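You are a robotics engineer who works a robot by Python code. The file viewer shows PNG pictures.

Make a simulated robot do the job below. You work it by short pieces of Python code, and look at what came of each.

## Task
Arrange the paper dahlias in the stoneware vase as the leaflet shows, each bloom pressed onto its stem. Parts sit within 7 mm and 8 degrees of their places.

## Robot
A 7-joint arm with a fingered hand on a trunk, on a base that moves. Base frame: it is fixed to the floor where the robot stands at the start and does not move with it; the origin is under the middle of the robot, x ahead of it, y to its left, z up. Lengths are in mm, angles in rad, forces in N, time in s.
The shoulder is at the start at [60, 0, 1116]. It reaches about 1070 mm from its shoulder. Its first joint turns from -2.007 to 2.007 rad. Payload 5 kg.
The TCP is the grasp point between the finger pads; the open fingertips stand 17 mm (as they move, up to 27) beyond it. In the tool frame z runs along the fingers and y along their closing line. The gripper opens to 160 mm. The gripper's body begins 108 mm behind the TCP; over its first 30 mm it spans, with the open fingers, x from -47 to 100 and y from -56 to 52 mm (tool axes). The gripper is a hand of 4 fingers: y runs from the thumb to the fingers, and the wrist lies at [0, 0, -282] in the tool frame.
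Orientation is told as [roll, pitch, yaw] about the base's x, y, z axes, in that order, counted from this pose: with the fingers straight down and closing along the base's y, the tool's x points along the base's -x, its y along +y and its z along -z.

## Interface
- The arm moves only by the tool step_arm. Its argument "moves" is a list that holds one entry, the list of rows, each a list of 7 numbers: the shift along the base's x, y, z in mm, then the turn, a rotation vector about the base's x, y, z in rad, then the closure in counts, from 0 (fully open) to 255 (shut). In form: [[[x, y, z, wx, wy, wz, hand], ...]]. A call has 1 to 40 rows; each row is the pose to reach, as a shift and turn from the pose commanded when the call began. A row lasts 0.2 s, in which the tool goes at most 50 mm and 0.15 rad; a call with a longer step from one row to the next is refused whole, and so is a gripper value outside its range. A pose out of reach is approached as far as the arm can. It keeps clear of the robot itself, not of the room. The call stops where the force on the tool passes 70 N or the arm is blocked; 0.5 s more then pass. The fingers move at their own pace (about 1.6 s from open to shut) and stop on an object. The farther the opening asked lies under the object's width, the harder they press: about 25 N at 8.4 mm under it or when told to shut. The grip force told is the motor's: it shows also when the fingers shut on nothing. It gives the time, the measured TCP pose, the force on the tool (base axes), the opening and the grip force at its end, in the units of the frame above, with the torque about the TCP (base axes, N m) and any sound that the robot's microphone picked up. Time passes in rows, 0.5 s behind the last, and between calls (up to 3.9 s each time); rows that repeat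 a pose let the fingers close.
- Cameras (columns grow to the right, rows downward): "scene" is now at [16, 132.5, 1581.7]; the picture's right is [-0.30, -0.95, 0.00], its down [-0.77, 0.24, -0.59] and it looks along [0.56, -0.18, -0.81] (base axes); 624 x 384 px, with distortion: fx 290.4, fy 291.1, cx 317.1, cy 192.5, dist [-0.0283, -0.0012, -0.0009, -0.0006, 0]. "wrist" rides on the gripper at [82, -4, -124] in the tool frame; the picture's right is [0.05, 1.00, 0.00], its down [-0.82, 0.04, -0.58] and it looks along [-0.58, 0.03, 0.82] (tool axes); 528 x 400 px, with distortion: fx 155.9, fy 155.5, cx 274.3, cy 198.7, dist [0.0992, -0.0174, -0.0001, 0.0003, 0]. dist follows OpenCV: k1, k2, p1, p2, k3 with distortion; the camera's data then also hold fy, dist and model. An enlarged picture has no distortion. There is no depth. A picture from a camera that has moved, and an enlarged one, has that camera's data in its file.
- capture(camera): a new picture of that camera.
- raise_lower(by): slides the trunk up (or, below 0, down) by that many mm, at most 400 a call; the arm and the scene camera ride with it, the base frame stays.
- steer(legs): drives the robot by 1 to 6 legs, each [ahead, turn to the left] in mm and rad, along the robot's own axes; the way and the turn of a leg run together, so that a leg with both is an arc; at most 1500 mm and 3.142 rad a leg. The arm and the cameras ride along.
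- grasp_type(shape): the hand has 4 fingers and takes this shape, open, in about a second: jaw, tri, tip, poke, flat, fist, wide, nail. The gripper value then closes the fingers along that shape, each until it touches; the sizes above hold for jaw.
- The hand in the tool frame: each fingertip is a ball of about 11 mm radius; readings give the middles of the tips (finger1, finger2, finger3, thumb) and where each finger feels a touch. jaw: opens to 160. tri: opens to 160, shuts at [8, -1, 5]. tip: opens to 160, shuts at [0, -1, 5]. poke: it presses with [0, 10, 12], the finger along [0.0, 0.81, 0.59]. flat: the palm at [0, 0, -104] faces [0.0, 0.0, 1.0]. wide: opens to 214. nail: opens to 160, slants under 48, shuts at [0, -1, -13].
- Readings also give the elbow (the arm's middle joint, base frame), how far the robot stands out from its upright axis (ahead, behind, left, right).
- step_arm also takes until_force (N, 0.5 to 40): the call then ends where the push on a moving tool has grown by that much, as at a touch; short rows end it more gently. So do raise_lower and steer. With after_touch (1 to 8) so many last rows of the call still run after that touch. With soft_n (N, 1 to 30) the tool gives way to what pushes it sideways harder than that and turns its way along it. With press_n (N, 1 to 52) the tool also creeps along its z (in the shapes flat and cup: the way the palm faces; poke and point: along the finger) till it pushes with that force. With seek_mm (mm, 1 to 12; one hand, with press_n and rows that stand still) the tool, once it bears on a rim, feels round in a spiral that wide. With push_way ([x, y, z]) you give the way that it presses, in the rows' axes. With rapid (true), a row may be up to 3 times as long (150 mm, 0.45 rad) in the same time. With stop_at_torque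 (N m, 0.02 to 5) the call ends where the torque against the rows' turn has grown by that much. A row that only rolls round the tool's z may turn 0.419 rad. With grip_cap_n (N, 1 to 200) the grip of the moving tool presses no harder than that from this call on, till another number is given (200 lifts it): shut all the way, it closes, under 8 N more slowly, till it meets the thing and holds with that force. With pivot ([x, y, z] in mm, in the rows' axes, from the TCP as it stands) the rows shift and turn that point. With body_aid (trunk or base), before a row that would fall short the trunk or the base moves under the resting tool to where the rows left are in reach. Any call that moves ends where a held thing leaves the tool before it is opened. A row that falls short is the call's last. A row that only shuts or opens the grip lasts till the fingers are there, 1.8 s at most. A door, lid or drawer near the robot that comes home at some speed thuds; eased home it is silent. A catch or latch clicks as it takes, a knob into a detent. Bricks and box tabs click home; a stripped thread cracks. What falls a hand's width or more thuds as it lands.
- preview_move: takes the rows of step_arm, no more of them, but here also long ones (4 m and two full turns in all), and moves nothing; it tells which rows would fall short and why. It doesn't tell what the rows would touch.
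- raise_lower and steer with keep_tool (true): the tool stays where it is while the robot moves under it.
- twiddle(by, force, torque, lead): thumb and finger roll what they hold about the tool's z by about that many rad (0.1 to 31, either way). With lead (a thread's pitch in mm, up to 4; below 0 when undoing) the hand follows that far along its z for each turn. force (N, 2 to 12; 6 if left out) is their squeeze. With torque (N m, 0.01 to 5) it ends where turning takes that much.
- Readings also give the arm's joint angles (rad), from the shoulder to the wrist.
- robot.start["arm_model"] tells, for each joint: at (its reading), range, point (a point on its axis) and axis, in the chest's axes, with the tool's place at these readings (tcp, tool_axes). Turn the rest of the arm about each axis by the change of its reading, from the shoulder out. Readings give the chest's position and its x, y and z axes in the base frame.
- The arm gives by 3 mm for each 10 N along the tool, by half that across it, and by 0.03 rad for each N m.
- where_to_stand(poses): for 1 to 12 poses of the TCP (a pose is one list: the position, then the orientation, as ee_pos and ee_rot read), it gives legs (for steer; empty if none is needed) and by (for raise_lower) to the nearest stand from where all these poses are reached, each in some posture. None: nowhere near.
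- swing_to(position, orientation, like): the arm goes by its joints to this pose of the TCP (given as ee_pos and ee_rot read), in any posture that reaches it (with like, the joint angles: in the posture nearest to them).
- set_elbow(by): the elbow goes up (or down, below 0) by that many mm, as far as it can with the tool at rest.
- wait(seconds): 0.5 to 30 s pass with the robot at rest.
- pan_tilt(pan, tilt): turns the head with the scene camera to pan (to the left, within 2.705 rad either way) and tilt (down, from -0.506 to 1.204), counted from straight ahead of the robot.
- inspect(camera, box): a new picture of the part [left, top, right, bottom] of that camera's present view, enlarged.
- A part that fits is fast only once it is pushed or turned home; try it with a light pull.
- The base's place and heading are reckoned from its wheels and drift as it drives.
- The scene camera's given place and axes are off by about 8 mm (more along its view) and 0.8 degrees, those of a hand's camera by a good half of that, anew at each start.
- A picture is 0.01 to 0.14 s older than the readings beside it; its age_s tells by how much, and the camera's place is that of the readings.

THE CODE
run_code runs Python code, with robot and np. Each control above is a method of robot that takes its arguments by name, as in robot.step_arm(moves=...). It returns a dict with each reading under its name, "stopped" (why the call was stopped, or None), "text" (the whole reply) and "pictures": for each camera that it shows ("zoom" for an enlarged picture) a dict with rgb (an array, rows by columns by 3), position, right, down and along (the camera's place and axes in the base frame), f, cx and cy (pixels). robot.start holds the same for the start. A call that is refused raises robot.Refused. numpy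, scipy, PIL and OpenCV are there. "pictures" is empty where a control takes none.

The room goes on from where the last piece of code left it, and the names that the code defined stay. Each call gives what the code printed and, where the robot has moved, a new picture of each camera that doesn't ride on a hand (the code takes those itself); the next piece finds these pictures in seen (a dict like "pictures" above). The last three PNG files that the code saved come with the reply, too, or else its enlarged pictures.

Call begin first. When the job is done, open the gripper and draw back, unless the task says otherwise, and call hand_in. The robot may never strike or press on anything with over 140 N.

Request:
begin()

```text
The code runs in /workdir/runs/start0.
time_s: 0.0
ee_pos: [428.8, -231.2, 1133.6]
ee_rot: [0.001, 0.0, 0.002]
force: [-1.2, 0.0, 0.3]
torque: [0.03, -0.02, 0.0]
finger_gap: 160.1
grasp_force: 0.0
shape: jaw
fingertips: [[29.9, 91.3, 6.7], [-0.2, 89.8, 7.8], [-28.9, 89.7, 6.7], [1.0, -91.9, 3.8]]
joint angles: [0.463, 0.026, -0.099, 1.864, -0.428, 1.485, -2.564]
elbow: [101.5, -27.6, 1502.0]
trunk travel left (down, up): [-725.0, 265.0]
robot x, y, heading: [-1.9, 2.1, -0.001]
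stands out: [495.0, 302.0, 345.0, 345.0]
chest position: [0.4, -0.7, 1115.4]
chest axes: [[1.0, 0.0, 0.0], [0.0, 1.0, 0.0], [0.0, 0.0, 1.0]]
head pan, tilt: [-0.307, 0.937]
at 0 s; pictures: scene
```

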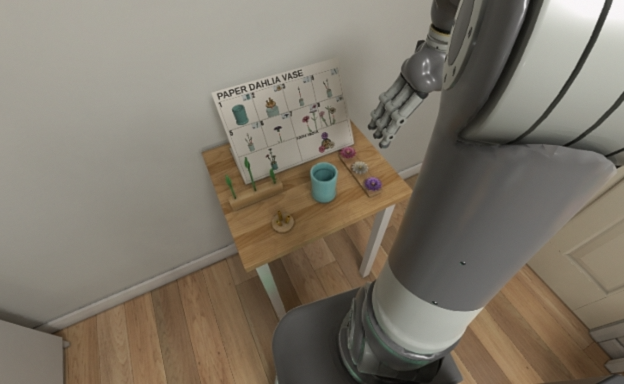

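```python
from PIL import Image
import os, json
def save(p,name):
    Image.fromarray(np.asarray(p['rgb']).astype(np.uint8)).save(name)
print({k:v for k,v in robot.start.items() if k not in('pictures','text')})
r=robot.inspect(camera='scene',box=[205,50,365,190]); save(r['pictures']['zoom'],'a.png')
print({k:v for k,v in r['pictures']['zoom'].items() if k!='rgb'}, r['pictures']['zoom']['rgb'].shape)
r=robot.inspect(camera='scene',box=[210,130,410,250]); save(r['pictures']['zoom'],'b.png')
r=robot.capture(camera='wrist'); save(r['pictures']['wrist'],'c.png')
```

```text
{'stopped': None, 'time_s': 0.0, 'ee_pos': [428.8, -231.2, 1133.6], 'ee_rot': [0.001, 0.0, 0.002], 'force': [-1.2, 0.0, 0.3], 'torque': [0.03, -0.02, 0.0], 'finger_gap': 160.1, 'grasp_force': 0.0, 'shape': 'jaw', 'fingertips': [[29.9, 91.3, 6.7], [-0.2, 89.8, 7.8], [-28.9, 89.7, 6.7], [1.0, -91.9, 3.8]], 'joint angles': [0.463, 0.026, -0.099, 1.864, -0.428, 1.485, -2.564], 'elbow': [101.5, -27.6, 1502.0], 'trunk travel left (down, up)': [-725.0, 265.0], 'robot x, y, heading': [-1.9, 2.1, -0.001], 'stands out': [495.0, 302.0, 345.0, 345.0], 'chest position': [0.4, -0.7, 1115.4], 'chest axes': [[1.0, 0.0, 0.0], [0.0, 1.0, 0.0], [0.0, 0.0, 1.0]], 'head pan, tilt': [-0.307, 0.937], 'arm_model': {'at': [0.46164, 0.02583, -0.09966, 1.86488, -0.42761, 1.4851, -2.56337], 'range': [[-1.95477, 1.95477], [-0.31416, 2.70526], [-2.56563, 2.56563], [0.03491, 2.56563], [-2.86234, 2.86234], [-2.86234, 2.86234], [-3.00197, 3.00197]], 'point': [[60.0, 0.0, -99.9], [60.0, 0.0, 0.1], [62.7, -1.3, 116.1], [102.4, -25.5, 385.8], [214.0, -95.7, 383.8], [428.7, -231.0, 299.7], [428.7, -231.0, 229.7]], 'axis': [[0.0, 0.0, -1.0], [0.4455, 0.8953, 0.0], [0.0232, -0.0115, 0.9997], [0.5323, 0.8465, -0.0026], [0.8032, -0.506, -0.3144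], [0.7251, 0.4733, -0.5002], [0.0, 0.0, -1.0]], 'slides': [False, False, False, False, False, False, False], 'tcp': [428.7, -231.0, 18.0], 'tool_axes': [[-1.0, 0.0001, 0.0], [0.0001, 1.0, 0.0], [0.0, 0.0, -1.0]]}}
{'position': array([  16. ,  132.5, 1581.7]), 'right': array([-0.3027, -0.9531,  0.    ]), 'down': array([-0.7677,  0.2438, -0.5927]), 'along': array([ 0.5648, -0.1794, -0.8055]), 'f': 787.0, 'cx': 399.8, 'cy': 388.7, 'age_s': 0.072} (382, 624, 3)
at 0 s; pictures: a.png, b.png, c.png
```

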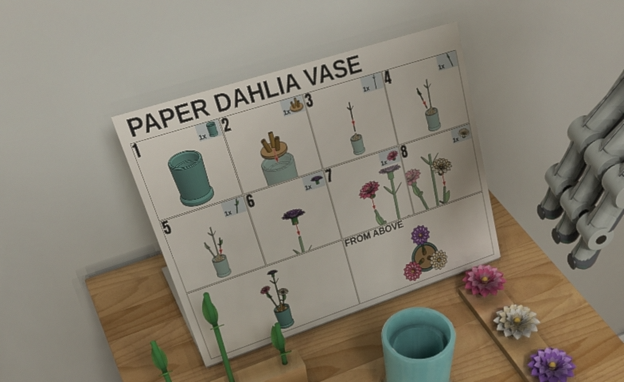

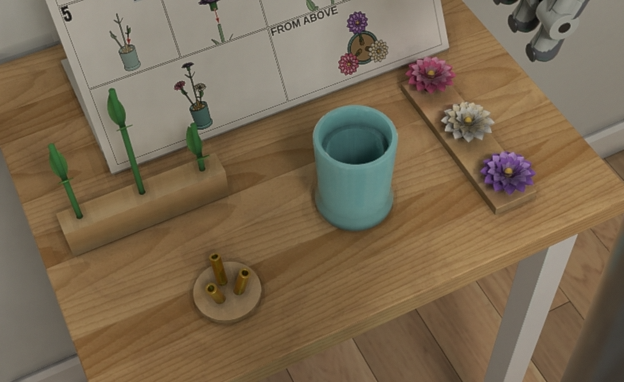

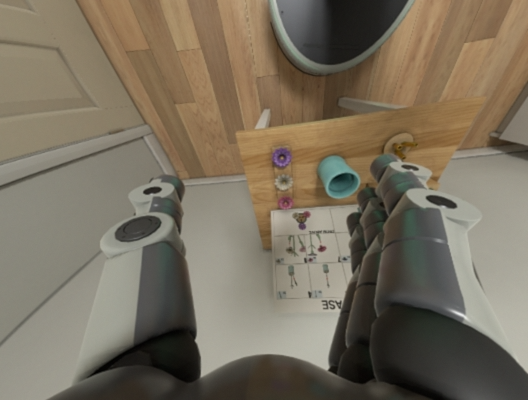

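```python
def zoom(cam,box,name=None,scale=None):
    r=robot.inspect(camera=cam,box=box); p=r['pictures']['zoom']
    if name:
        im=Image.fromarray(np.asarray(p['rgb']).astype(np.uint8))
        if scale: im=im.resize((int(im.width*scale),int(im.height*scale)),Image.LANCZOS)
        im.save(name)
    return p
p=zoom('scene',[215,80,295,130],'a.png',2)
p=zoom('scene',[275,60,355,110],'b.png',2)
p=zoom('scene',[225,110,305,160],'c.png',2)
print(p['f'])
```

```text
2211.9
at 0 s; pictures: a.png, b.png, c.png
```

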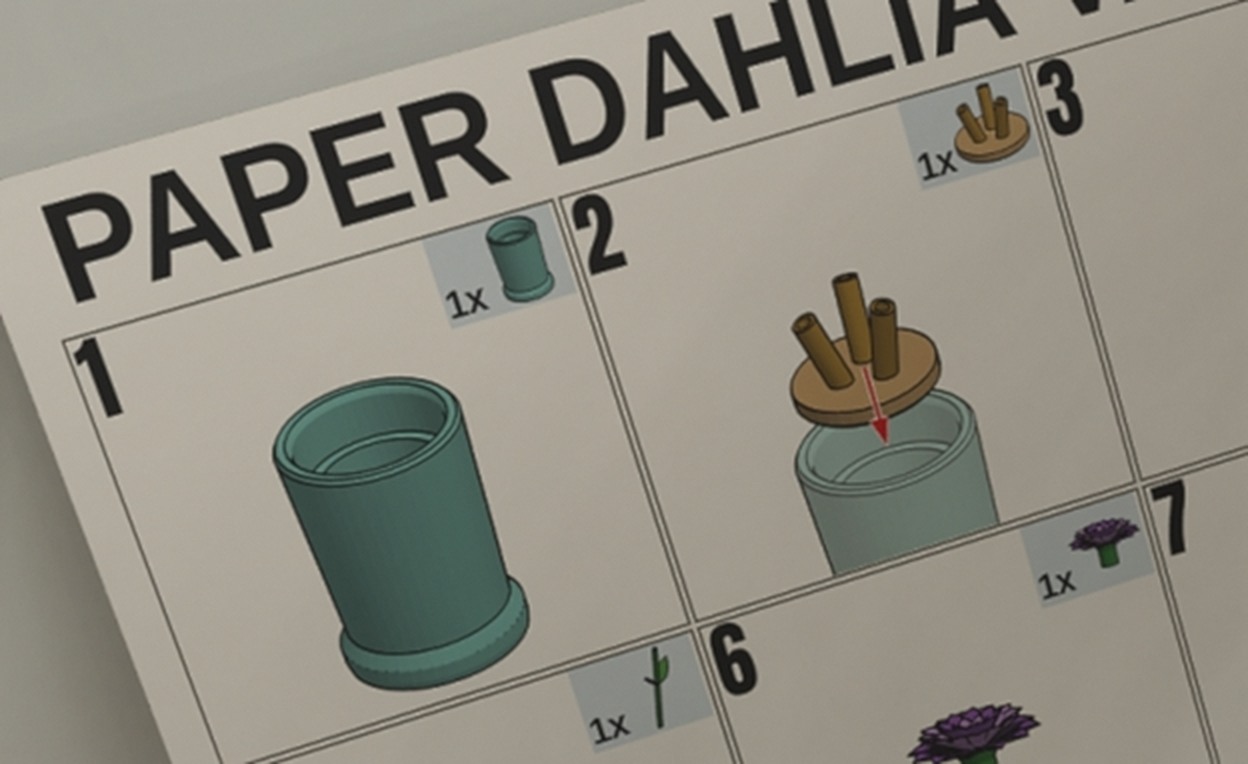

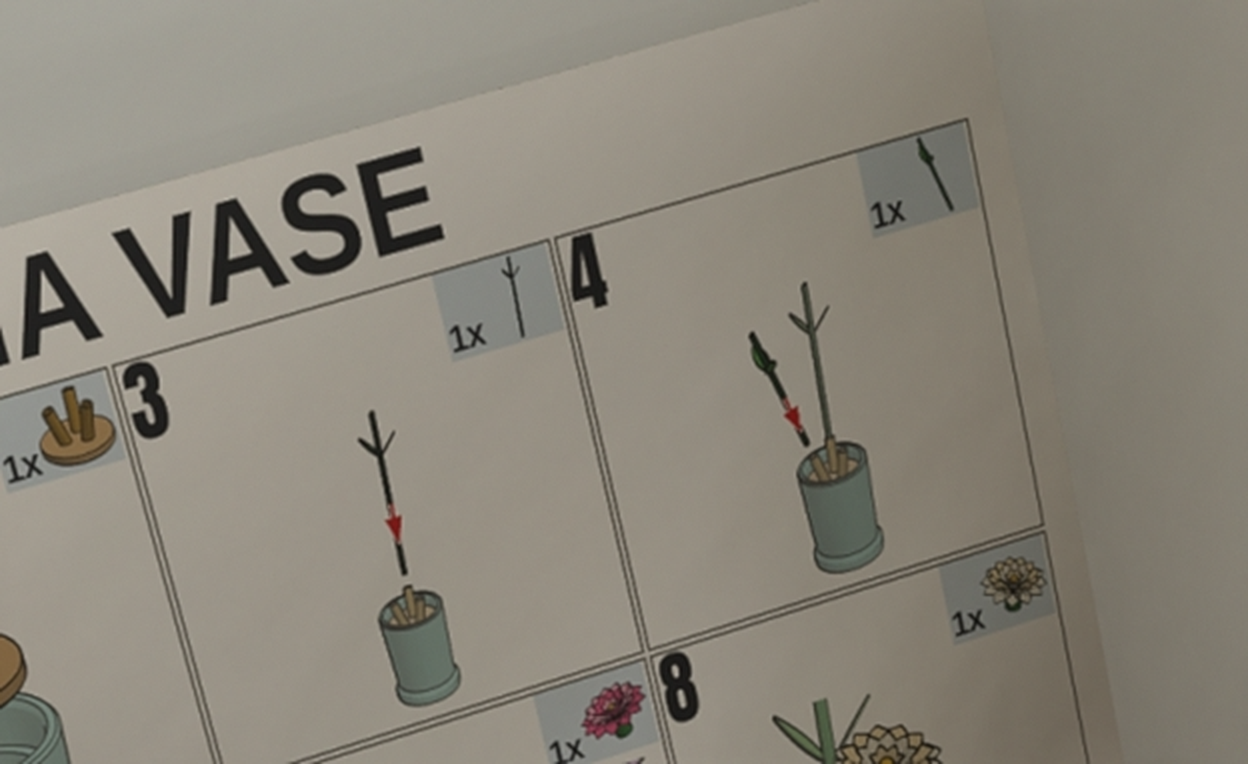

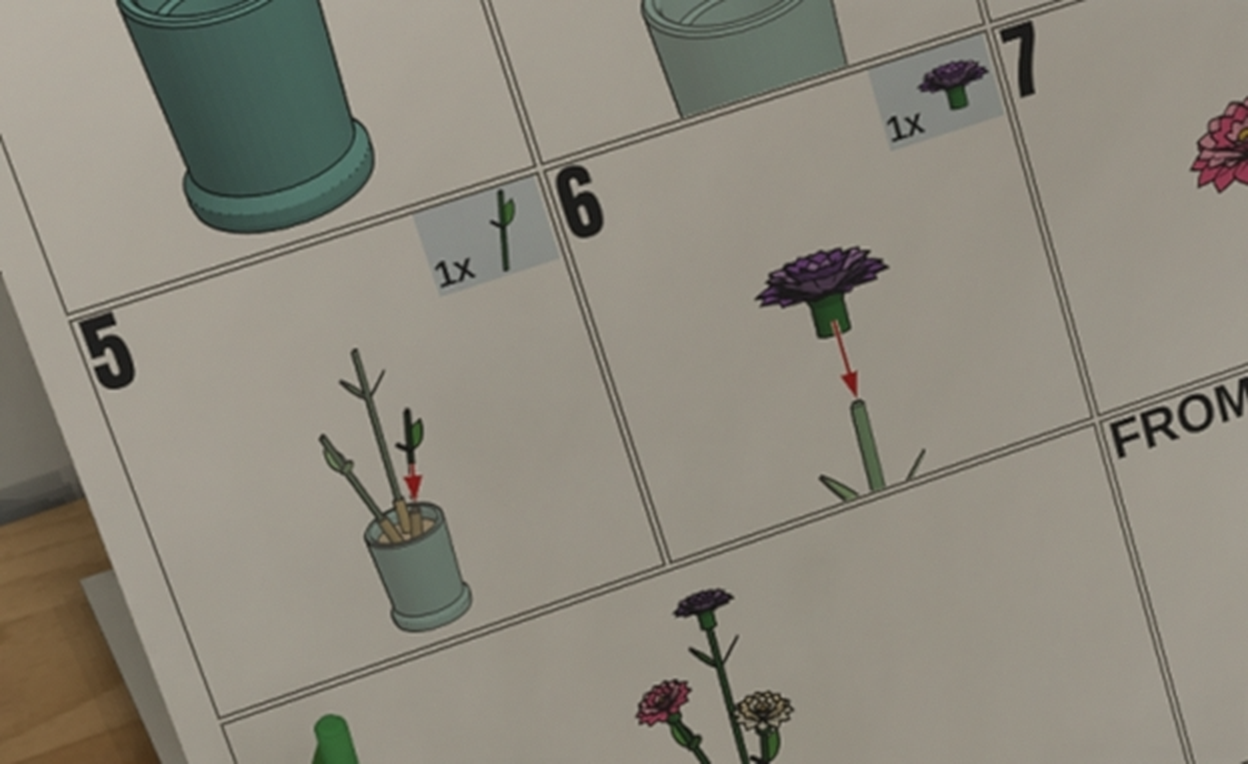

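```python
p=zoom('scene',[280,90,360,140],'a.png',2)
p=zoom('scene',[285,120,365,170],'b.png',2)
p=zoom('scene',[230,138,310,188],'c.png',2)
```

```text
at 0 s; pictures: a.png, b.png, c.png
```

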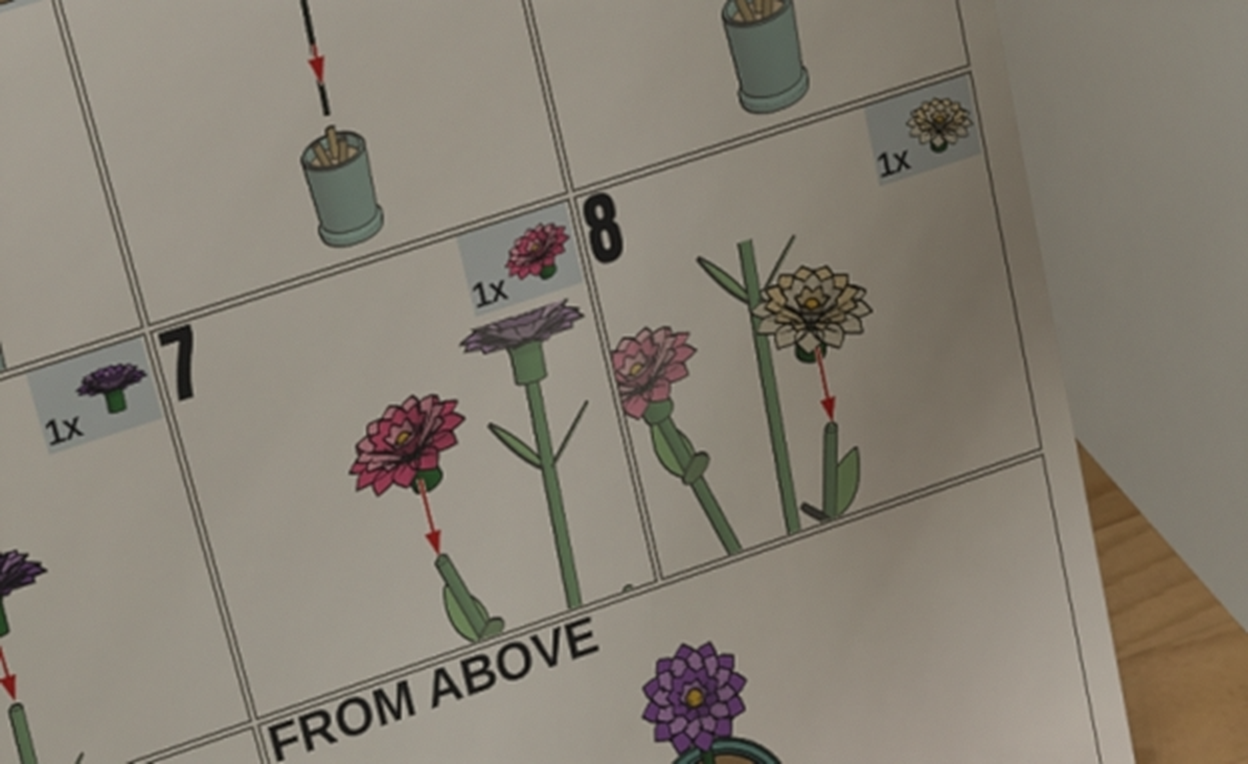

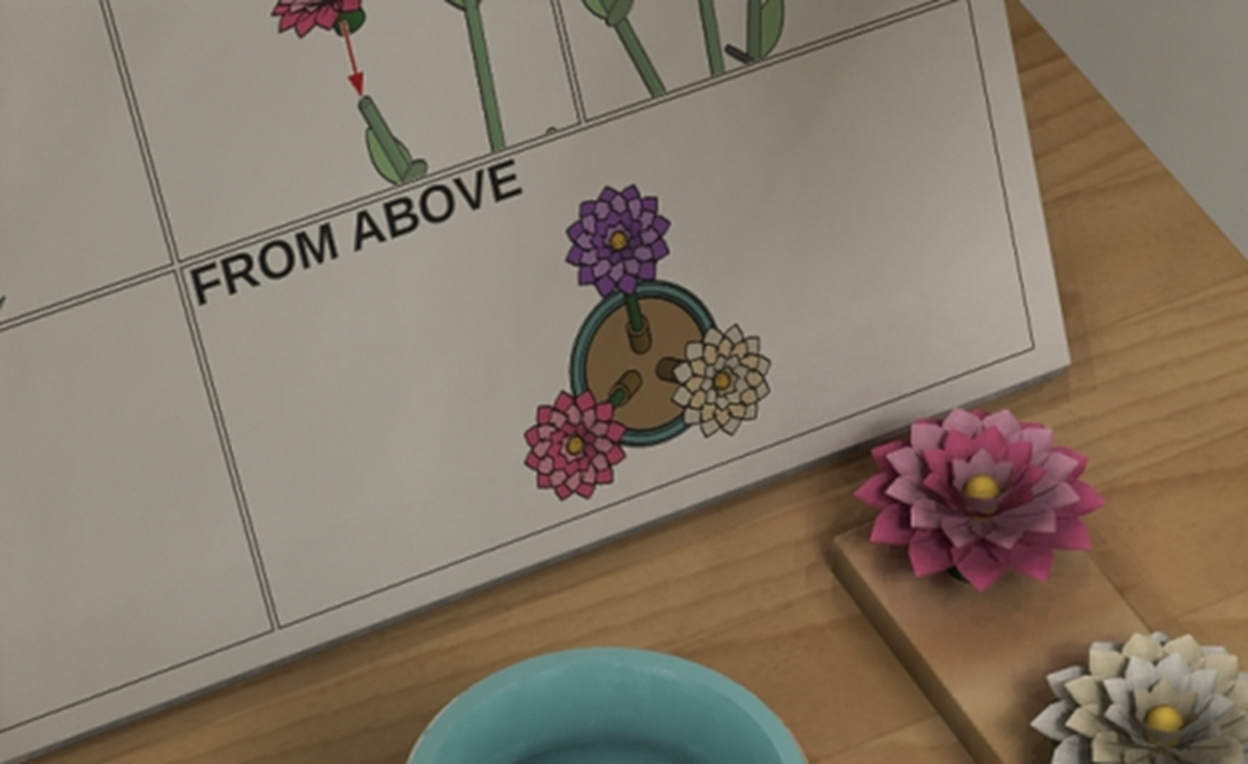

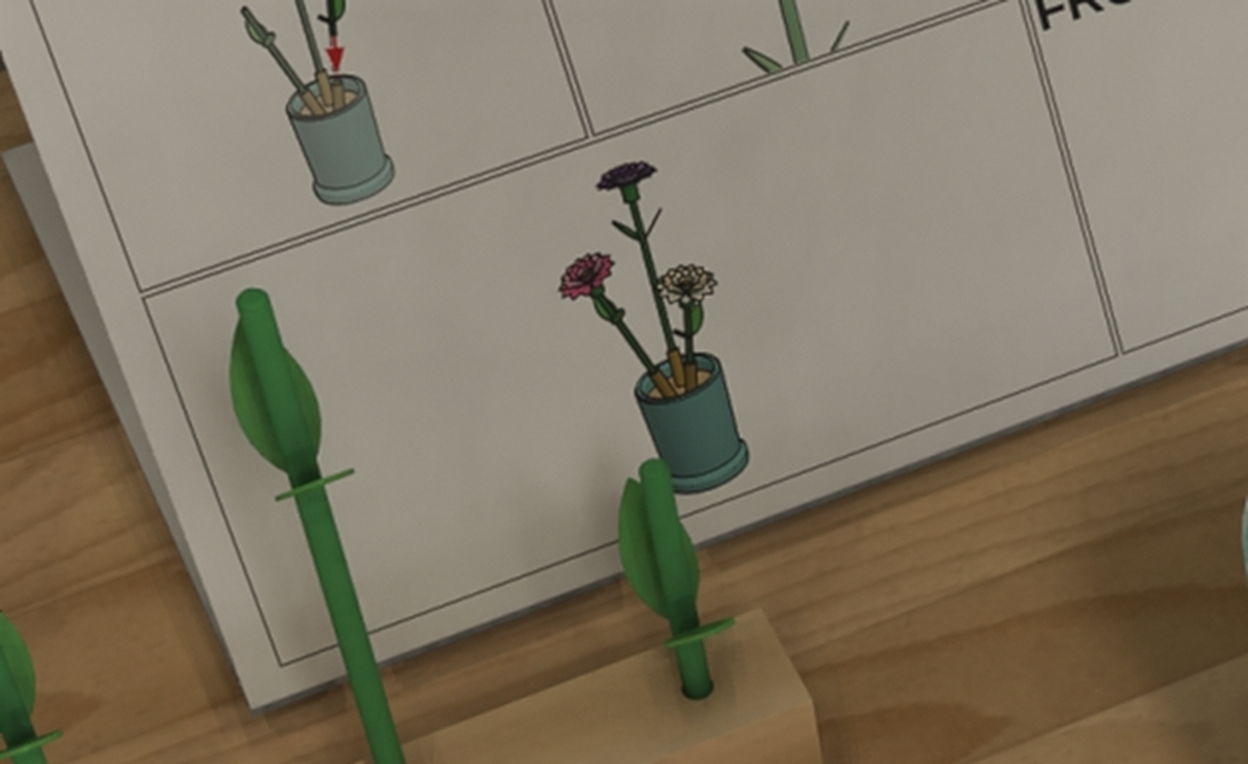

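```python
p=zoom('scene',[255,195,315,240],'a.png',2)
p=zoom('scene',[215,145,295,220],'b.png',2)
p=zoom('scene',[300,140,400,210],'c.png',2)
```

```text
at 0 s; pictures: a.png, b.png, c.png
```

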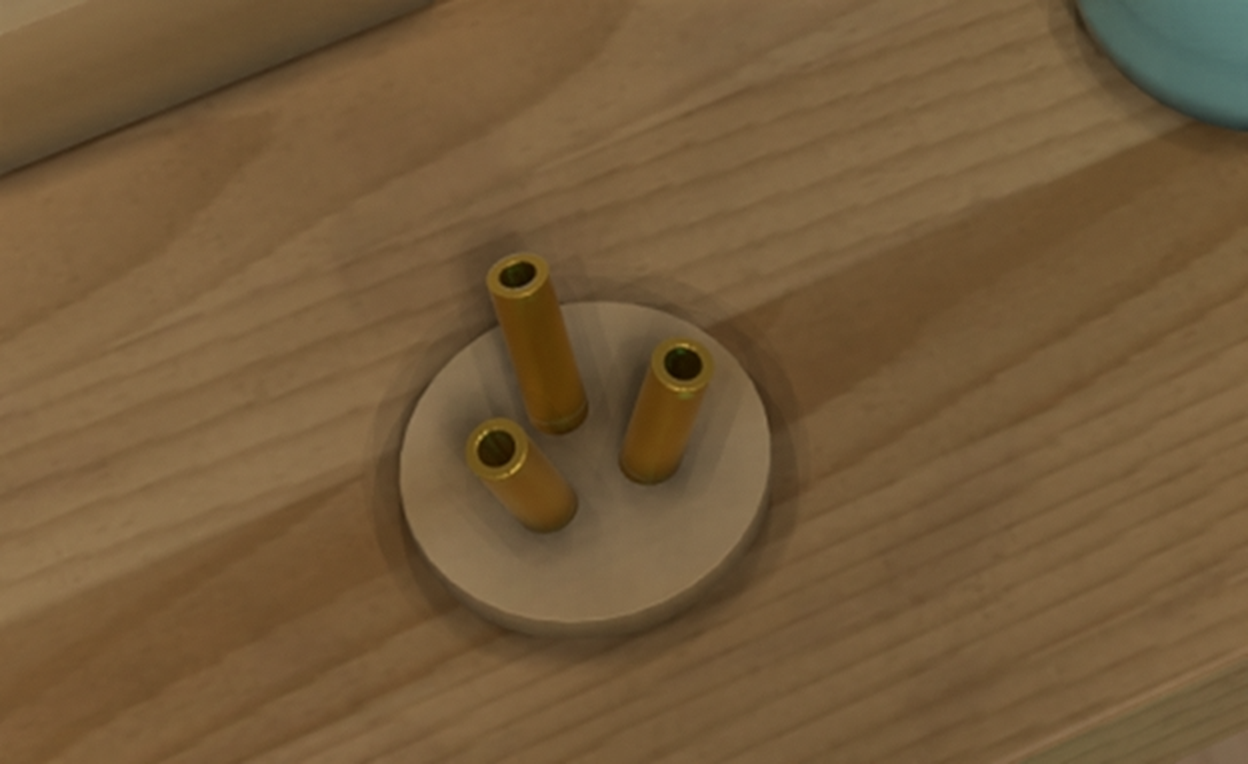

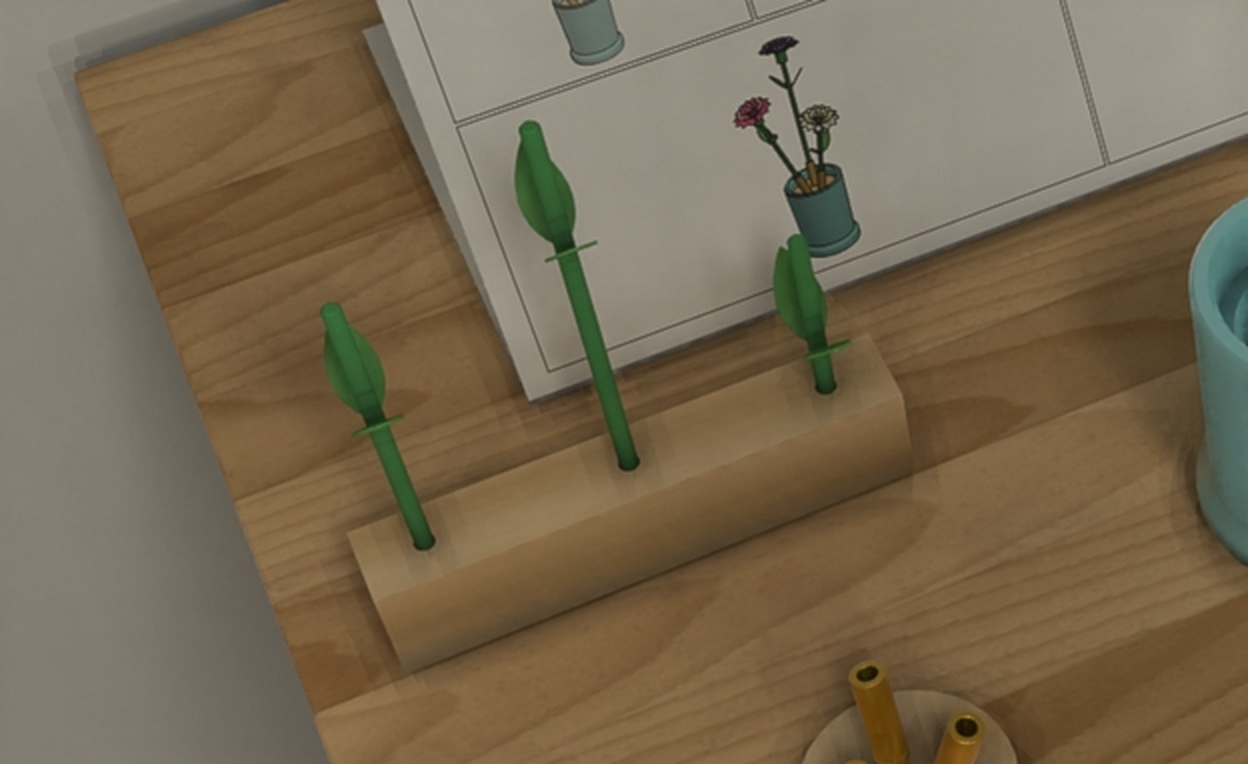

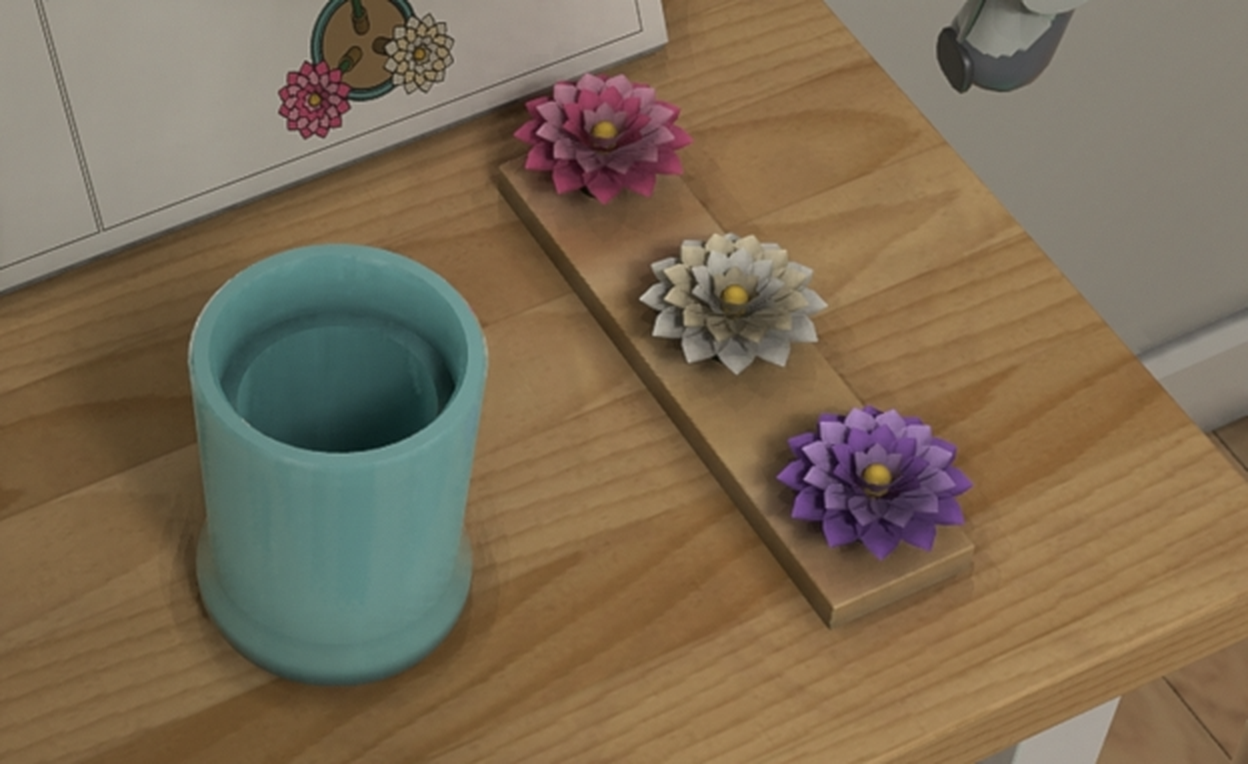

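```python
import cv2
from scipy.spatial.transform import Rotation as Rot
from scipy.optimize import least_squares
np.set_printoptions(precision=2,suppress=True,linewidth=160)
def ray(p,u,v):
    if p.get('dist') is not None:
        K=np.array([[p['f'],0,p['cx']],[0,p.get('fy',p['f']),p['cy']],[0,0,1.]])
        x,y=cv2.undistortPoints(np.array([[[u,v]]],float),K,np.array(p['dist'],float))[0,0]
    else:
        x,y=(u-p['cx'])/p['f'],(v-p['cy'])/p['f']
    d=x*np.array(p['right'])+y*np.array(p['down'])+np.array(p['along'])
    return np.array(p['position'],float),d/np.linalg.norm(d)
def proj(p,X):
    X=np.atleast_2d(X)-np.array(p['position'])
    c=np.stack([X@np.array(p['right']),X@np.array(p['down']),X@np.array(p['along'])],1)
    x=c[:,0]/c[:,2];y=c[:,1]/c[:,2]
    if p.get('dist') is not None:
        k1,k2,p1,p2,k3=p['dist'];r2=x*x+y*y;g=1+k1*r2+k2*r2**2+k3*r2**3
        x,y=x*g+2*p1*x*y+p2*(r2+2*x*x),y*g+p1*(r2+2*y*y)+2*p2*x*y
        return np.stack([p['f']*x+p['cx'],p.get('fy',p['f'])*y+p['cy']],1)
    return np.stack([p['f']*x+p['cx'],p['f']*y+p['cy']],1)
def tri(rays):
    A=np.zeros((3,3));b=np.zeros(3)
    for o,d in rays:
        M=np.eye(3)-np.outer(d,d);A+=M;b+=M@o
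    X=np.linalg.solve(A,b)
    return X,[float(np.linalg.norm(np.cross(X-o,d))) for o,d in rays]
def onz(p,u,v,z):
    o,d=ray(p,u,v);return o+d*(z-o[2])/d[2]
S0=robot.capture(camera='scene')['pictures']['scene']
W0=robot.capture(camera='wrist')['pictures']['wrist']
print({k:v for k,v in W0.items() if k!='rgb'})
s1=zoom('scene',[210,130,410,250],'a.png',2)
w1=zoom('wrist',[260,110,440,230],'b.png',2)
print({k:v for k,v in w1.items() if k!='rgb'},w1['rgb'].shape)
for n,a,b in [('purple',(373,184),(282,157)),('white',(359,168),(283,182)),('pink',(348,153),(285,202)),('vase',(323,173),(342,186))]:
    print(n,tri([ray(S0,*a),ray(W0,*b)]))
```

```text
{'position': array([ 347.3, -235.4, 1259.7]), 'right': array([-0.05,  1.  ,  0.  ]), 'down': array([0.82, 0.04, 0.58]), 'along': array([ 0.58,  0.03, -0.82]), 'f': 155.9, 'cx': 274.3, 'cy': 198.7, 'fy': 155.5, 'dist': array([ 0.1 , -0.02, -0.  ,  0.  ,  0.  ]), 'model': 'radial', 'age_s': 0.091}
{'position': array([ 347.3, -235.4, 1259.7]), 'right': array([-0.05,  1.  ,  0.  ]), 'down': array([0.82, 0.04, 0.58]), 'along': array([ 0.58,  0.03, -0.82]), 'f': 492.2, 'cx': 44.8, 'cy': 286.4, 'age_s': 0.091} (399, 528, 3)
purple (array([ 496.19, -206.44,  861.88]), [2.6791826167392525, 2.679182616739262])
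white (array([ 579.98, -195.95,  847.67]), [4.259816053724222, 4.259816053724325])
pink (array([ 652.83, -183.98,  850.42]), [4.192841950254895, 4.19284195025494])
vase (array([544.12, -54.54, 916.19]), [1.6553611812640707, 1.6553611812641076])
at 0 s; pictures: a.png, b.png
```

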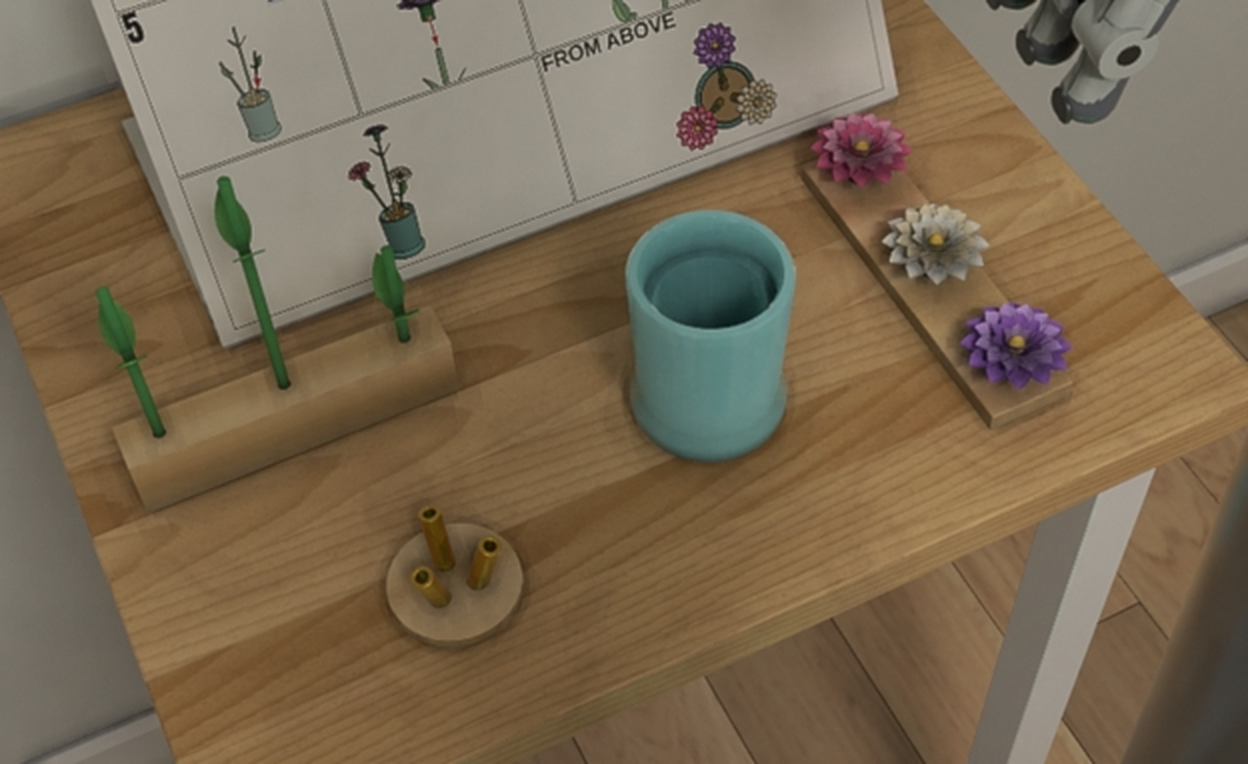

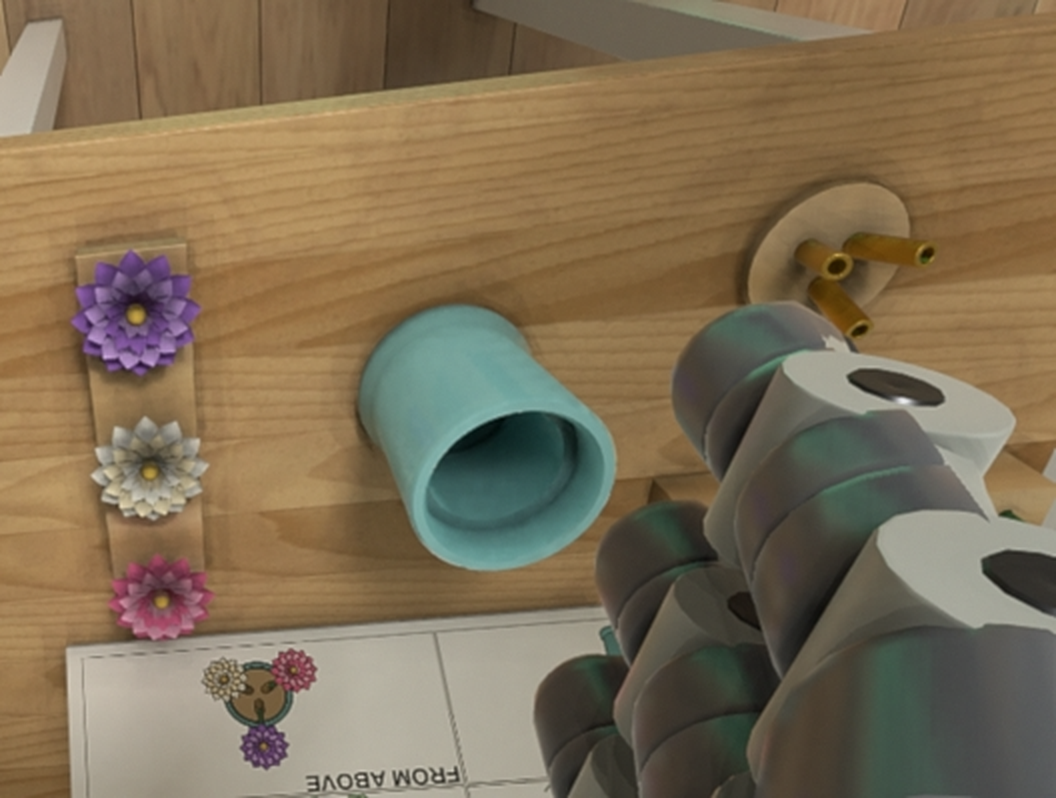

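```python
def T(*obs):
    return tri([ray(p,u/s,v/s) for p,u,v,s in obs])
for n,a,b in [('purple',(1017,343),(136,314)),('white',(936,240),(150,472)),('pink',(862,146),(162,602)),
  ('tubeL',(429,513),(857,328)),('tubeM',(421,577),(926,254)),('tubeS',(489,546),(837,265)),
  ('leafletBR',(898,97),(67,647)),('boardcorner',(993,418),(186,242)),('boardcorner2',(1071,381),(77,255))]:
    print(n,T((s1,*a,2),(w1,*b,2)))
zt=812
for n,a in [('tabFL',(247,270)),('tabFR',(411,193)),('tabBL',(202,151)),('leafBL',(246,184)),('leafBR',(354,144))]:
    print(n,onz(S0,*a,zt))
for n,a in [('rackFL',(150,511)),('rackFR',(457,390)),('vasefoot',(708,400))]:
    print(n,onz(s1,a[0]/2,a[1]/2,zt))
```

```text
purple (array([ 497.13, -207.33,  862.15]), [2.2412260423718404, 2.241226042371826])
white (array([ 573.29, -194.99,  861.3 ]), [2.841922902836992, 2.841922902836906])
pink (array([ 649.5 , -182.55,  860.36]), [3.228169626861617, 3.228169626861839])
tubeL (array([489.41,  99.69, 858.7 ]), [2.415928577208247, 2.4159285772081995])
tubeM (array([456.69, 111.34, 859.06]), [1.8211483195494527, 1.821148319549348])
tubeS (array([462.95,  77.16, 859.53]), [2.027830237436571, 2.0278302374363757])
leafletBR (array([ 705.58, -229.58,  831.52]), [3.3231254303322264, 3.323125430332252])
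boardcorner (array([ 473.08, -187.11,  838.15]), [1.8216514393427161, 1.8216514393427545])
boardcorner2 (array([ 479.7 , -232.93,  842.42]), [2.0091195651309777, 2.0091195651310256])
tabFL [361.62 225.67 812.  ]
tabFR [ 459.91 -333.42  812.  ]
tabBL [865.09 308.76 812.  ]
leafBL [661.88 178.52 812.  ]
leafBR [ 728.67 -239.27  812.  ]
rackFL [566.88 232.62 812.  ]
rackFR [594.14  66.41 812.  ]
vasefoot [547.5  -58.65 812.  ]
at 0 s; pictures: none, as the robot has not moved
```

```python
import time
R0=np.diag([-1.,1,-1])
def Rof(rpy): return Rot.from_euler('xyz',rpy).as_matrix()@R0
def rpyof(R): return Rot.from_matrix(R@R0.T).as_euler('xyz')
last=None
def st(r,full=False):
    global last
    last=r
    print('pos',r['ee_pos'],'rot',r['ee_rot'],'F',r['force'],'T',r['torque'],'gap',r['finger_gap'],'gf',r['grasp_force'],'stop',r['stopped'])
    if full: print(r['text'])
    return r
r=st(robot.grasp_type(shape='tip'),True)
def pic(cam):
    return robot.capture(camera=cam)['pictures'][cam]
r=st(robot.step_arm(moves=[[[0,0,0,0,0,0,235]]]),True)
save(pic('wrist'),'a.png')
zoom('scene',[350,30,470,160],'b.png',2)
print(r.keys())
```

```text
pos [428.8, -231.1, 1133.6] rot [0.001, 0.0, 0.002] F [0.3, 0.4, -0.1] T [0.01, -0.03, 0.0] gap 160.1 gf 0.0 stop None
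time_s: 0.9
ee_pos: [428.8, -231.1, 1133.6]
ee_rot: [0.001, 0.0, 0.002]
force: [0.3, 0.4, -0.1]
torque: [0.01, -0.03, 0.0]
finger_gap: 160.1
grasp_force: 0.0
shape: tip
fingertips: [[30.6, 123.6, -14.2], [-0.2, 89.8, 7.8], [-29.9, 124.2, -14.1], [0.0, -93.4, 4.0]]
joint angles: [0.463, 0.026, -0.099, 1.864, -0.428, 1.485, -2.564]
elbow: [101.5, -27.6, 1502.0]
trunk travel left (down, up): [-725.0, 265.0]
robot x, y, heading: [-1.9, 2.1, -0.001]
stands out: [495.0, 302.0, 345.0, 345.0]
chest position: [0.4, -0.7, 1115.4]
chest axes: [[1.0, 0.0, 0.0], [0.0, 1.0, 0.0], [0.0, 0.0, 1.0]]
head pan, tilt: [-0.307, 0.937]
pos [428.8, -231.2, 1133.5] rot [0.001, 0.0, 0.002] F [0.3, 0.5, 0.0] T [0.02, -0.04, 0.0] gap 13.6 gf 0.0 stop None
time_s: 4.0
ee_pos: [428.8, -231.2, 1133.5]
ee_rot: [0.001, 0.0, 0.002]
force: [0.3, 0.5, 0.0]
mean force: [-0.07, -0.02, -0.04]
torque: [0.02, -0.04, 0.0]
finger_gap: 13.6
grasp_force: 0.0
shape: tip
fingertips: [[29.8, 125.7, -14.8], [-0.1, 15.0, 5.9], [-29.8, 125.3, -15.0], [-0.6, -18.3, 4.5]]
joint angles: [0.463, 0.026, -0.099, 1.864, -0.428, 1.485, -2.564]
elbow: [101.5, -27.6, 1502.0]
joints allow a turn about the tool's z of: [5.585, -0.349]
trunk travel left (down, up): [-725.0, 265.0]
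robot x, y, heading: [-1.9, 2.1, -0.001]
stands out: [495.0, 302.0, 345.0, 345.0]
chest position: [0.4, -0.7, 1115.4]
chest axes: [[1.0, 0.0, 0.0], [0.0, 1.0, 0.0], [0.0, 0.0, 1.0]]
head pan, tilt: [-0.307, 0.937]
dict_keys(['stopped', 'text', 'time_s', 'ee_pos', 'ee_rot', 'force', 'mean force', 'torque', 'finger_gap', 'grasp_force', 'shape', 'fingertips', 'joint angles', 'elbow', "joints allow a turn about the tool's z of", 'trunk travel left (down, up)', 'robot x, y, heading', 'stands out', 'chest position', 'chest axes', 'head pan, tilt', 'pictures'])
at 4 s; pictures: scene, a.png, b.png
```

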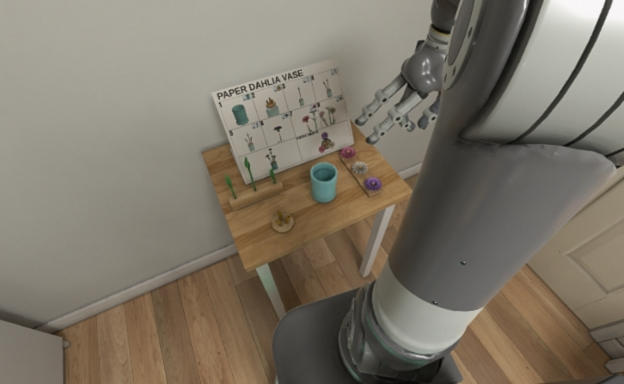

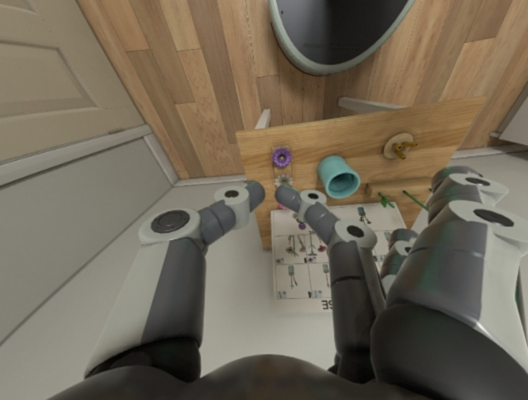

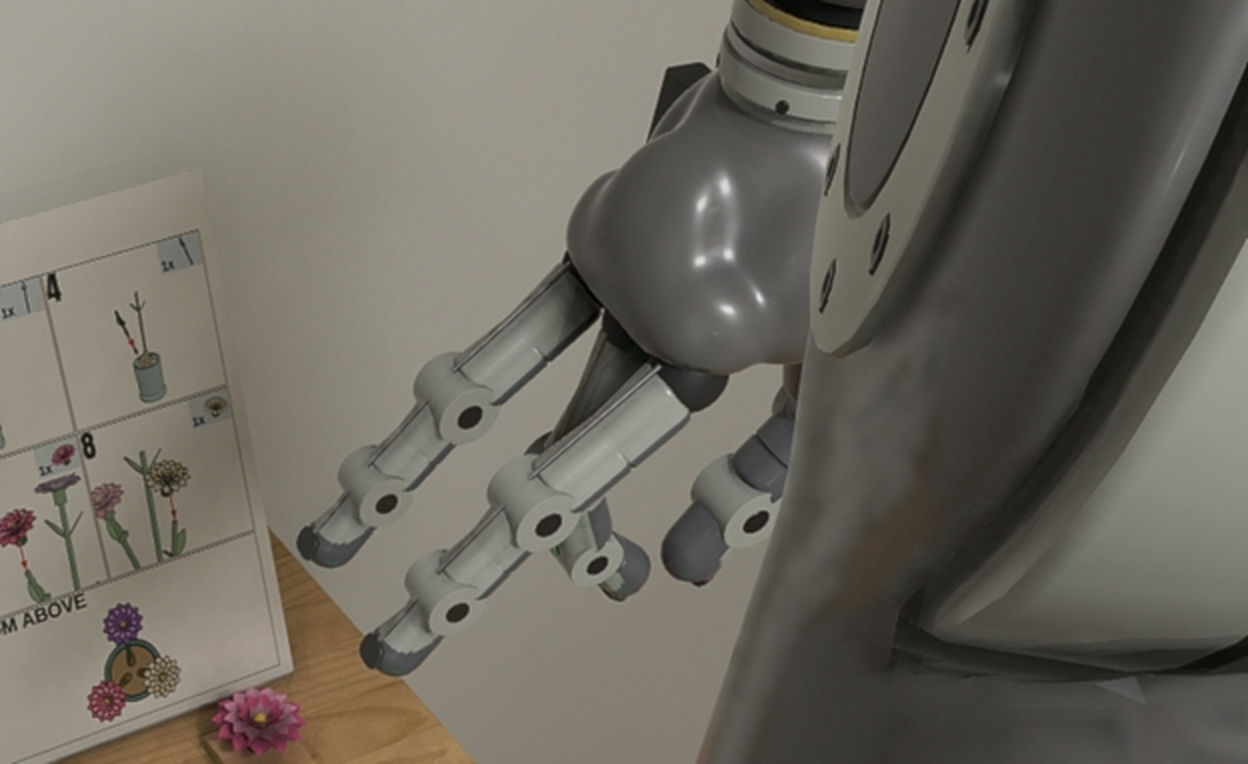

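```python
ims=[]
p=zoom('wrist',[190,130,370,270]); ims.append(p['rgb'])
for sh in ['tri','nail','jaw']:
    r=robot.grasp_type(shape=sh)
    for c in [150,200,240]:
        r=robot.step_arm(moves=[[[0,0,0,0,0,0,c]]])
        print(sh,c,r['finger_gap'],r['fingertips'])
    p=zoom('wrist',[190,130,370,270]); ims.append(p['rgb'])
print([i.shape for i in ims])
Image.fromarray(np.vstack([np.hstack(ims[:2]),np.hstack(ims[2:])]).astype(np.uint8)).save('a.png')
```

```text
tri 150 65.2 [[29.9, 43.2, 6.1], [-0.4, 42.5, 6.0], [-29.5, 123.1, -13.0], [0.4, -46.2, 5.3]]
tri 200 31.7 [[29.9, 25.0, 6.2], [0.0, 24.7, 6.2], [-30.2, 118.5, -9.7], [0.0, -25.9, 2.5]]
tri 240 8.5 [[29.7, 12.5, 5.8], [1.0, 11.3, 5.5], [-29.6, 122.0, -12.1], [-0.4, -15.2, 2.7]]
nail 150 66.0 [[29.4, 124.6, -15.8], [0.2, 41.7, 2.3], [-29.6, 122.0, -12.1], [0.0, -45.0, -0.8]]
nail 200 34.6 [[30.6, 121.1, -11.4], [0.4, 27.3, -12.0], [-30.4, 121.3, -11.9], [0.2, -29.9, -13.2]]
nail 240 9.9 [[30.0, 120.7, -12.2], [0.0, 14.1, -11.6], [-29.5, 124.1, -14.1], [0.0, -16.8, -13.9]]
jaw 150 64.5 [[30.3, 41.6, 5.7], [0.3, 41.4, 6.3], [-30.1, 42.2, 6.4], [0.6, -45.9, 3.7]]
jaw 200 34.5 [[30.5, 26.8, 5.7], [0.0, 28.5, 5.7], [-29.6, 27.4, 5.4], [0.4, -28.8, 3.0]]
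jaw 240 9.4 [[30.3, 14.4, 5.9], [0.2, 15.3, 6.6], [-30.1, 15.4, 6.1], [0.4, -16.6, 4.3]]
[(399, 528, 3), (399, 528, 3), (399, 528, 3), (399, 528, 3)]
at 22 s; pictures: scene, a.png
```

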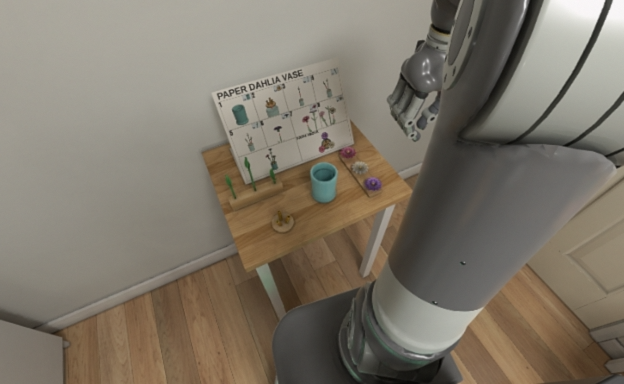

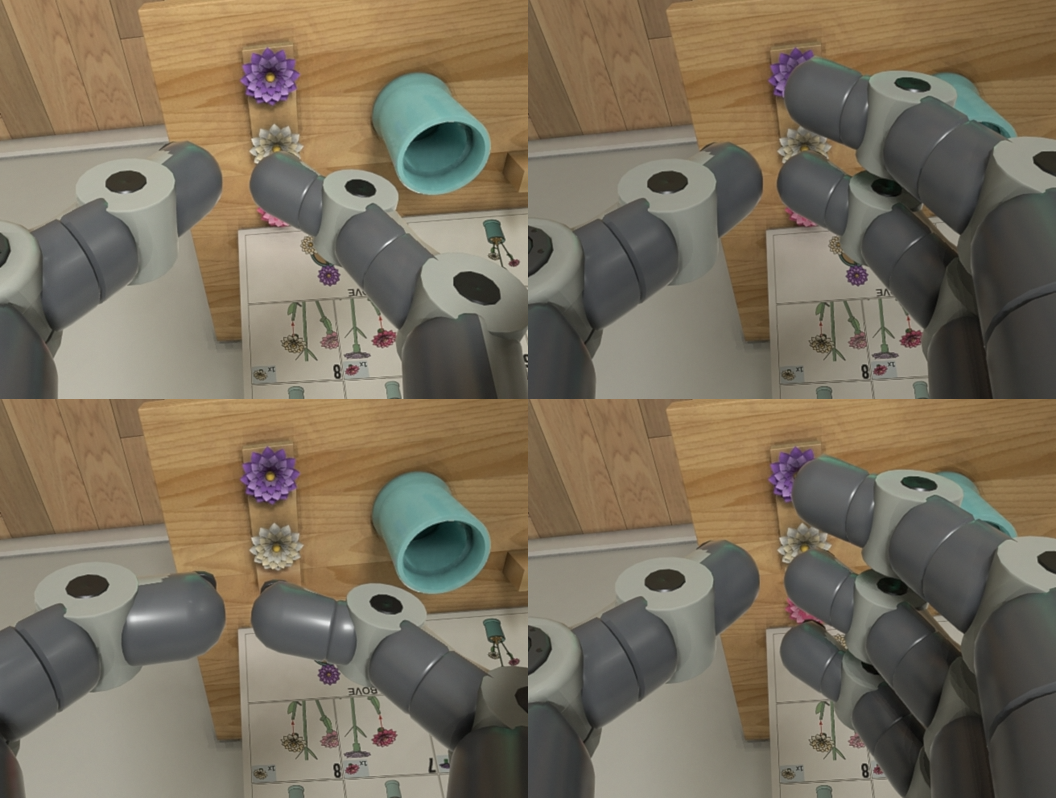

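```python
import pickle
GR=[0]
def cur():
    return np.array(last['ee_pos'],float),Rof(last['ee_rot'])
def rows_to(P,R,g=None,vs=40,ws=0.12,P0=None,R_0=None):
    if P0 is None: P0,R_0=cur()
    g=GR[0] if g is None else g
    d=np.array(P,float)-P0; w=Rot.from_matrix(R@R_0.T).as_rotvec()
    n=int(max(1,np.ceil(np.linalg.norm(d)/vs),np.ceil(np.linalg.norm(w)/ws)))
    return [[*map(float,d*(i+1)/n),*map(float,w*(i+1)/n),int(g)] for i in range(n)]
def goto(P,R=None,g=None,vs=40,ws=0.12,quiet=False,**kw):
    global last
    if R is None: R=cur()[1]
    if g is not None: GR[0]=g
    rows=rows_to(P,R,None,vs,ws)
    assert len(rows)<=40,len(rows)
    r=robot.step_arm(moves=[rows],**kw)
    last=r
    P1,R1=cur()
    e=np.linalg.norm(P1-P); ea=np.linalg.norm(Rot.from_matrix(R1@R.T).as_rotvec())
    if not quiet or r['stopped'] or e>2: 
        st(r); print('   err %.1f mm %.3f rad'%(e,ea),'q',r['joint angles'])
    return r
def prev(P,R):
    rows=rows_to(P,R,None,100,0.3)
    return robot.preview_move(moves=[rows])['text']
def hires(cam,box,nx,ny,f=None):
    l,t,rr,b=box; tiles=[]
    for j in range(ny):
        for i in range(nx):
            m=0.06
            w=(rr-l)/nx;h=(b-t)/ny
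            W,H=(624,384) if cam=='scene' else (528,400)
            bx=[max(0,l+w*(i-m)),max(0,t+h*(j-m)),min(W,l+w*(i+1+m)),min(H,t+h*(j+1+m))]
            tiles.append(robot.inspect(camera=cam,box=[int(round(x)) for x in bx])['pictures']['zoom'])
    if f is None: f=float(np.median([p['f'] for p in tiles]))
    x0=min(-p['cx']/p['f'] for p in tiles);x1=max((p['rgb'].shape[1]-1-p['cx'])/p['f'] for p in tiles)
    y0=min(-p['cy']/p['f'] for p in tiles);y1=max((p['rgb'].shape[0]-1-p['cy'])/p['f'] for p in tiles)
    W=int((x1-x0)*f)+1;H=int((y1-y0)*f)+1;cx=-x0*f;cy=-y0*f
    acc=np.zeros((H,W,3));wt=np.zeros((H,W))
    for p in tiles:
        s=f/p['f'];M=np.array([[s,0,cx-s*p['cx']],[0,s,cy-s*p['cy']]])
        h,w=p['rgb'].shape[:2]
        ww=np.outer(np.minimum(np.arange(h),np.arange(h)[::-1]),np.minimum(np.arange(w),np.arange(w)[::-1])).astype(np.float32)**2
        a=cv2.warpAffine(p['rgb'].astype(np.float32),M,(W,H),flags=cv2.INTER_CUBIC,borderMode=cv2.BORDER_REPLICATE); k=cv2.warpAffine(ww,M,(W,H))
        acc+=a*k[...,None];wt+=k
    out={k:tiles[0][k] for k in('position','right','down','along')}
    out.update(rgb=np.clip(acc/np.maximum(wt,1e-6)[...,None],0,255).astype(np.uint8),f=f,cx=cx,cy=cy,cam=cam,ee=(list(last['ee_pos']),list(last['ee_rot'])))
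    return out
st(robot.grasp_type(shape='wide')); GR[0]=0
t=time.time()
V={}
V['s0']=hires('scene',[195,55,415,275],2,3)
V['w0']=hires('wrist',[150,60,450,330],2,2)
print(time.time()-t,V['s0']['rgb'].shape,V['s0']['f'],V['w0']['rgb'].shape,V['w0']['f'])
print(repr(V['w0']['right'].tolist()),V['w0']['position'].tolist())
save(V['s0'],'a.png');save(V['w0'],'b.png')
for P,y in [([450,-50,1130],0),([450,100,1130],0),([500,0,1130],-1.57),([500,0,1130],-3.0)]:
    print(prev(P,Rof([0,0,y])))
```

```text
pos [428.8, -231.1, 1133.6] rot [0.001, 0.0, 0.002] F [-0.6, -0.2, -0.7] T [0.02, -0.03, 0.0] gap 180.0 gf 0.0 stop None
11.153202056884766 (1063, 1143, 3) 1343.6 (754, 917, 3) 437.05
[-0.0504, 0.9988, 0.0007] [347.3, -235.4, 1259.7]
every row is in reach
fingertips at the last pose, as now bent (base frame): [[420.0, 67.0, 1140.0], [450.0, 67.0, 1141.0], [480.0, 67.0, 1140.0], [450.0, -167.0, 1143.0]]
every row is in reach
fingertips at the last pose, as now bent (base frame): [[420.0, 217.0, 1140.0], [450.0, 217.0, 1141.0], [480.0, 217.0, 1140.0], [450.0, -17.0, 1143.0]]
every row is in reach
fingertips at the last pose, as now bent (base frame): [[617.0, 30.0, 1140.0], [617.0, 0.0, 1141.0], [617.0, -30.0, 1140.0], [383.0, 0.0, 1143.0]]
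every row is in reach
fingertips at the last pose, as now bent (base frame): [[546.0, -112.0, 1140.0], [516.0, -116.0, 1141.0], [487.0, -120.0, 1140.0], [484.0, 116.0, 1143.0]]
at 23 s; pictures: scene, a.png, b.png
```

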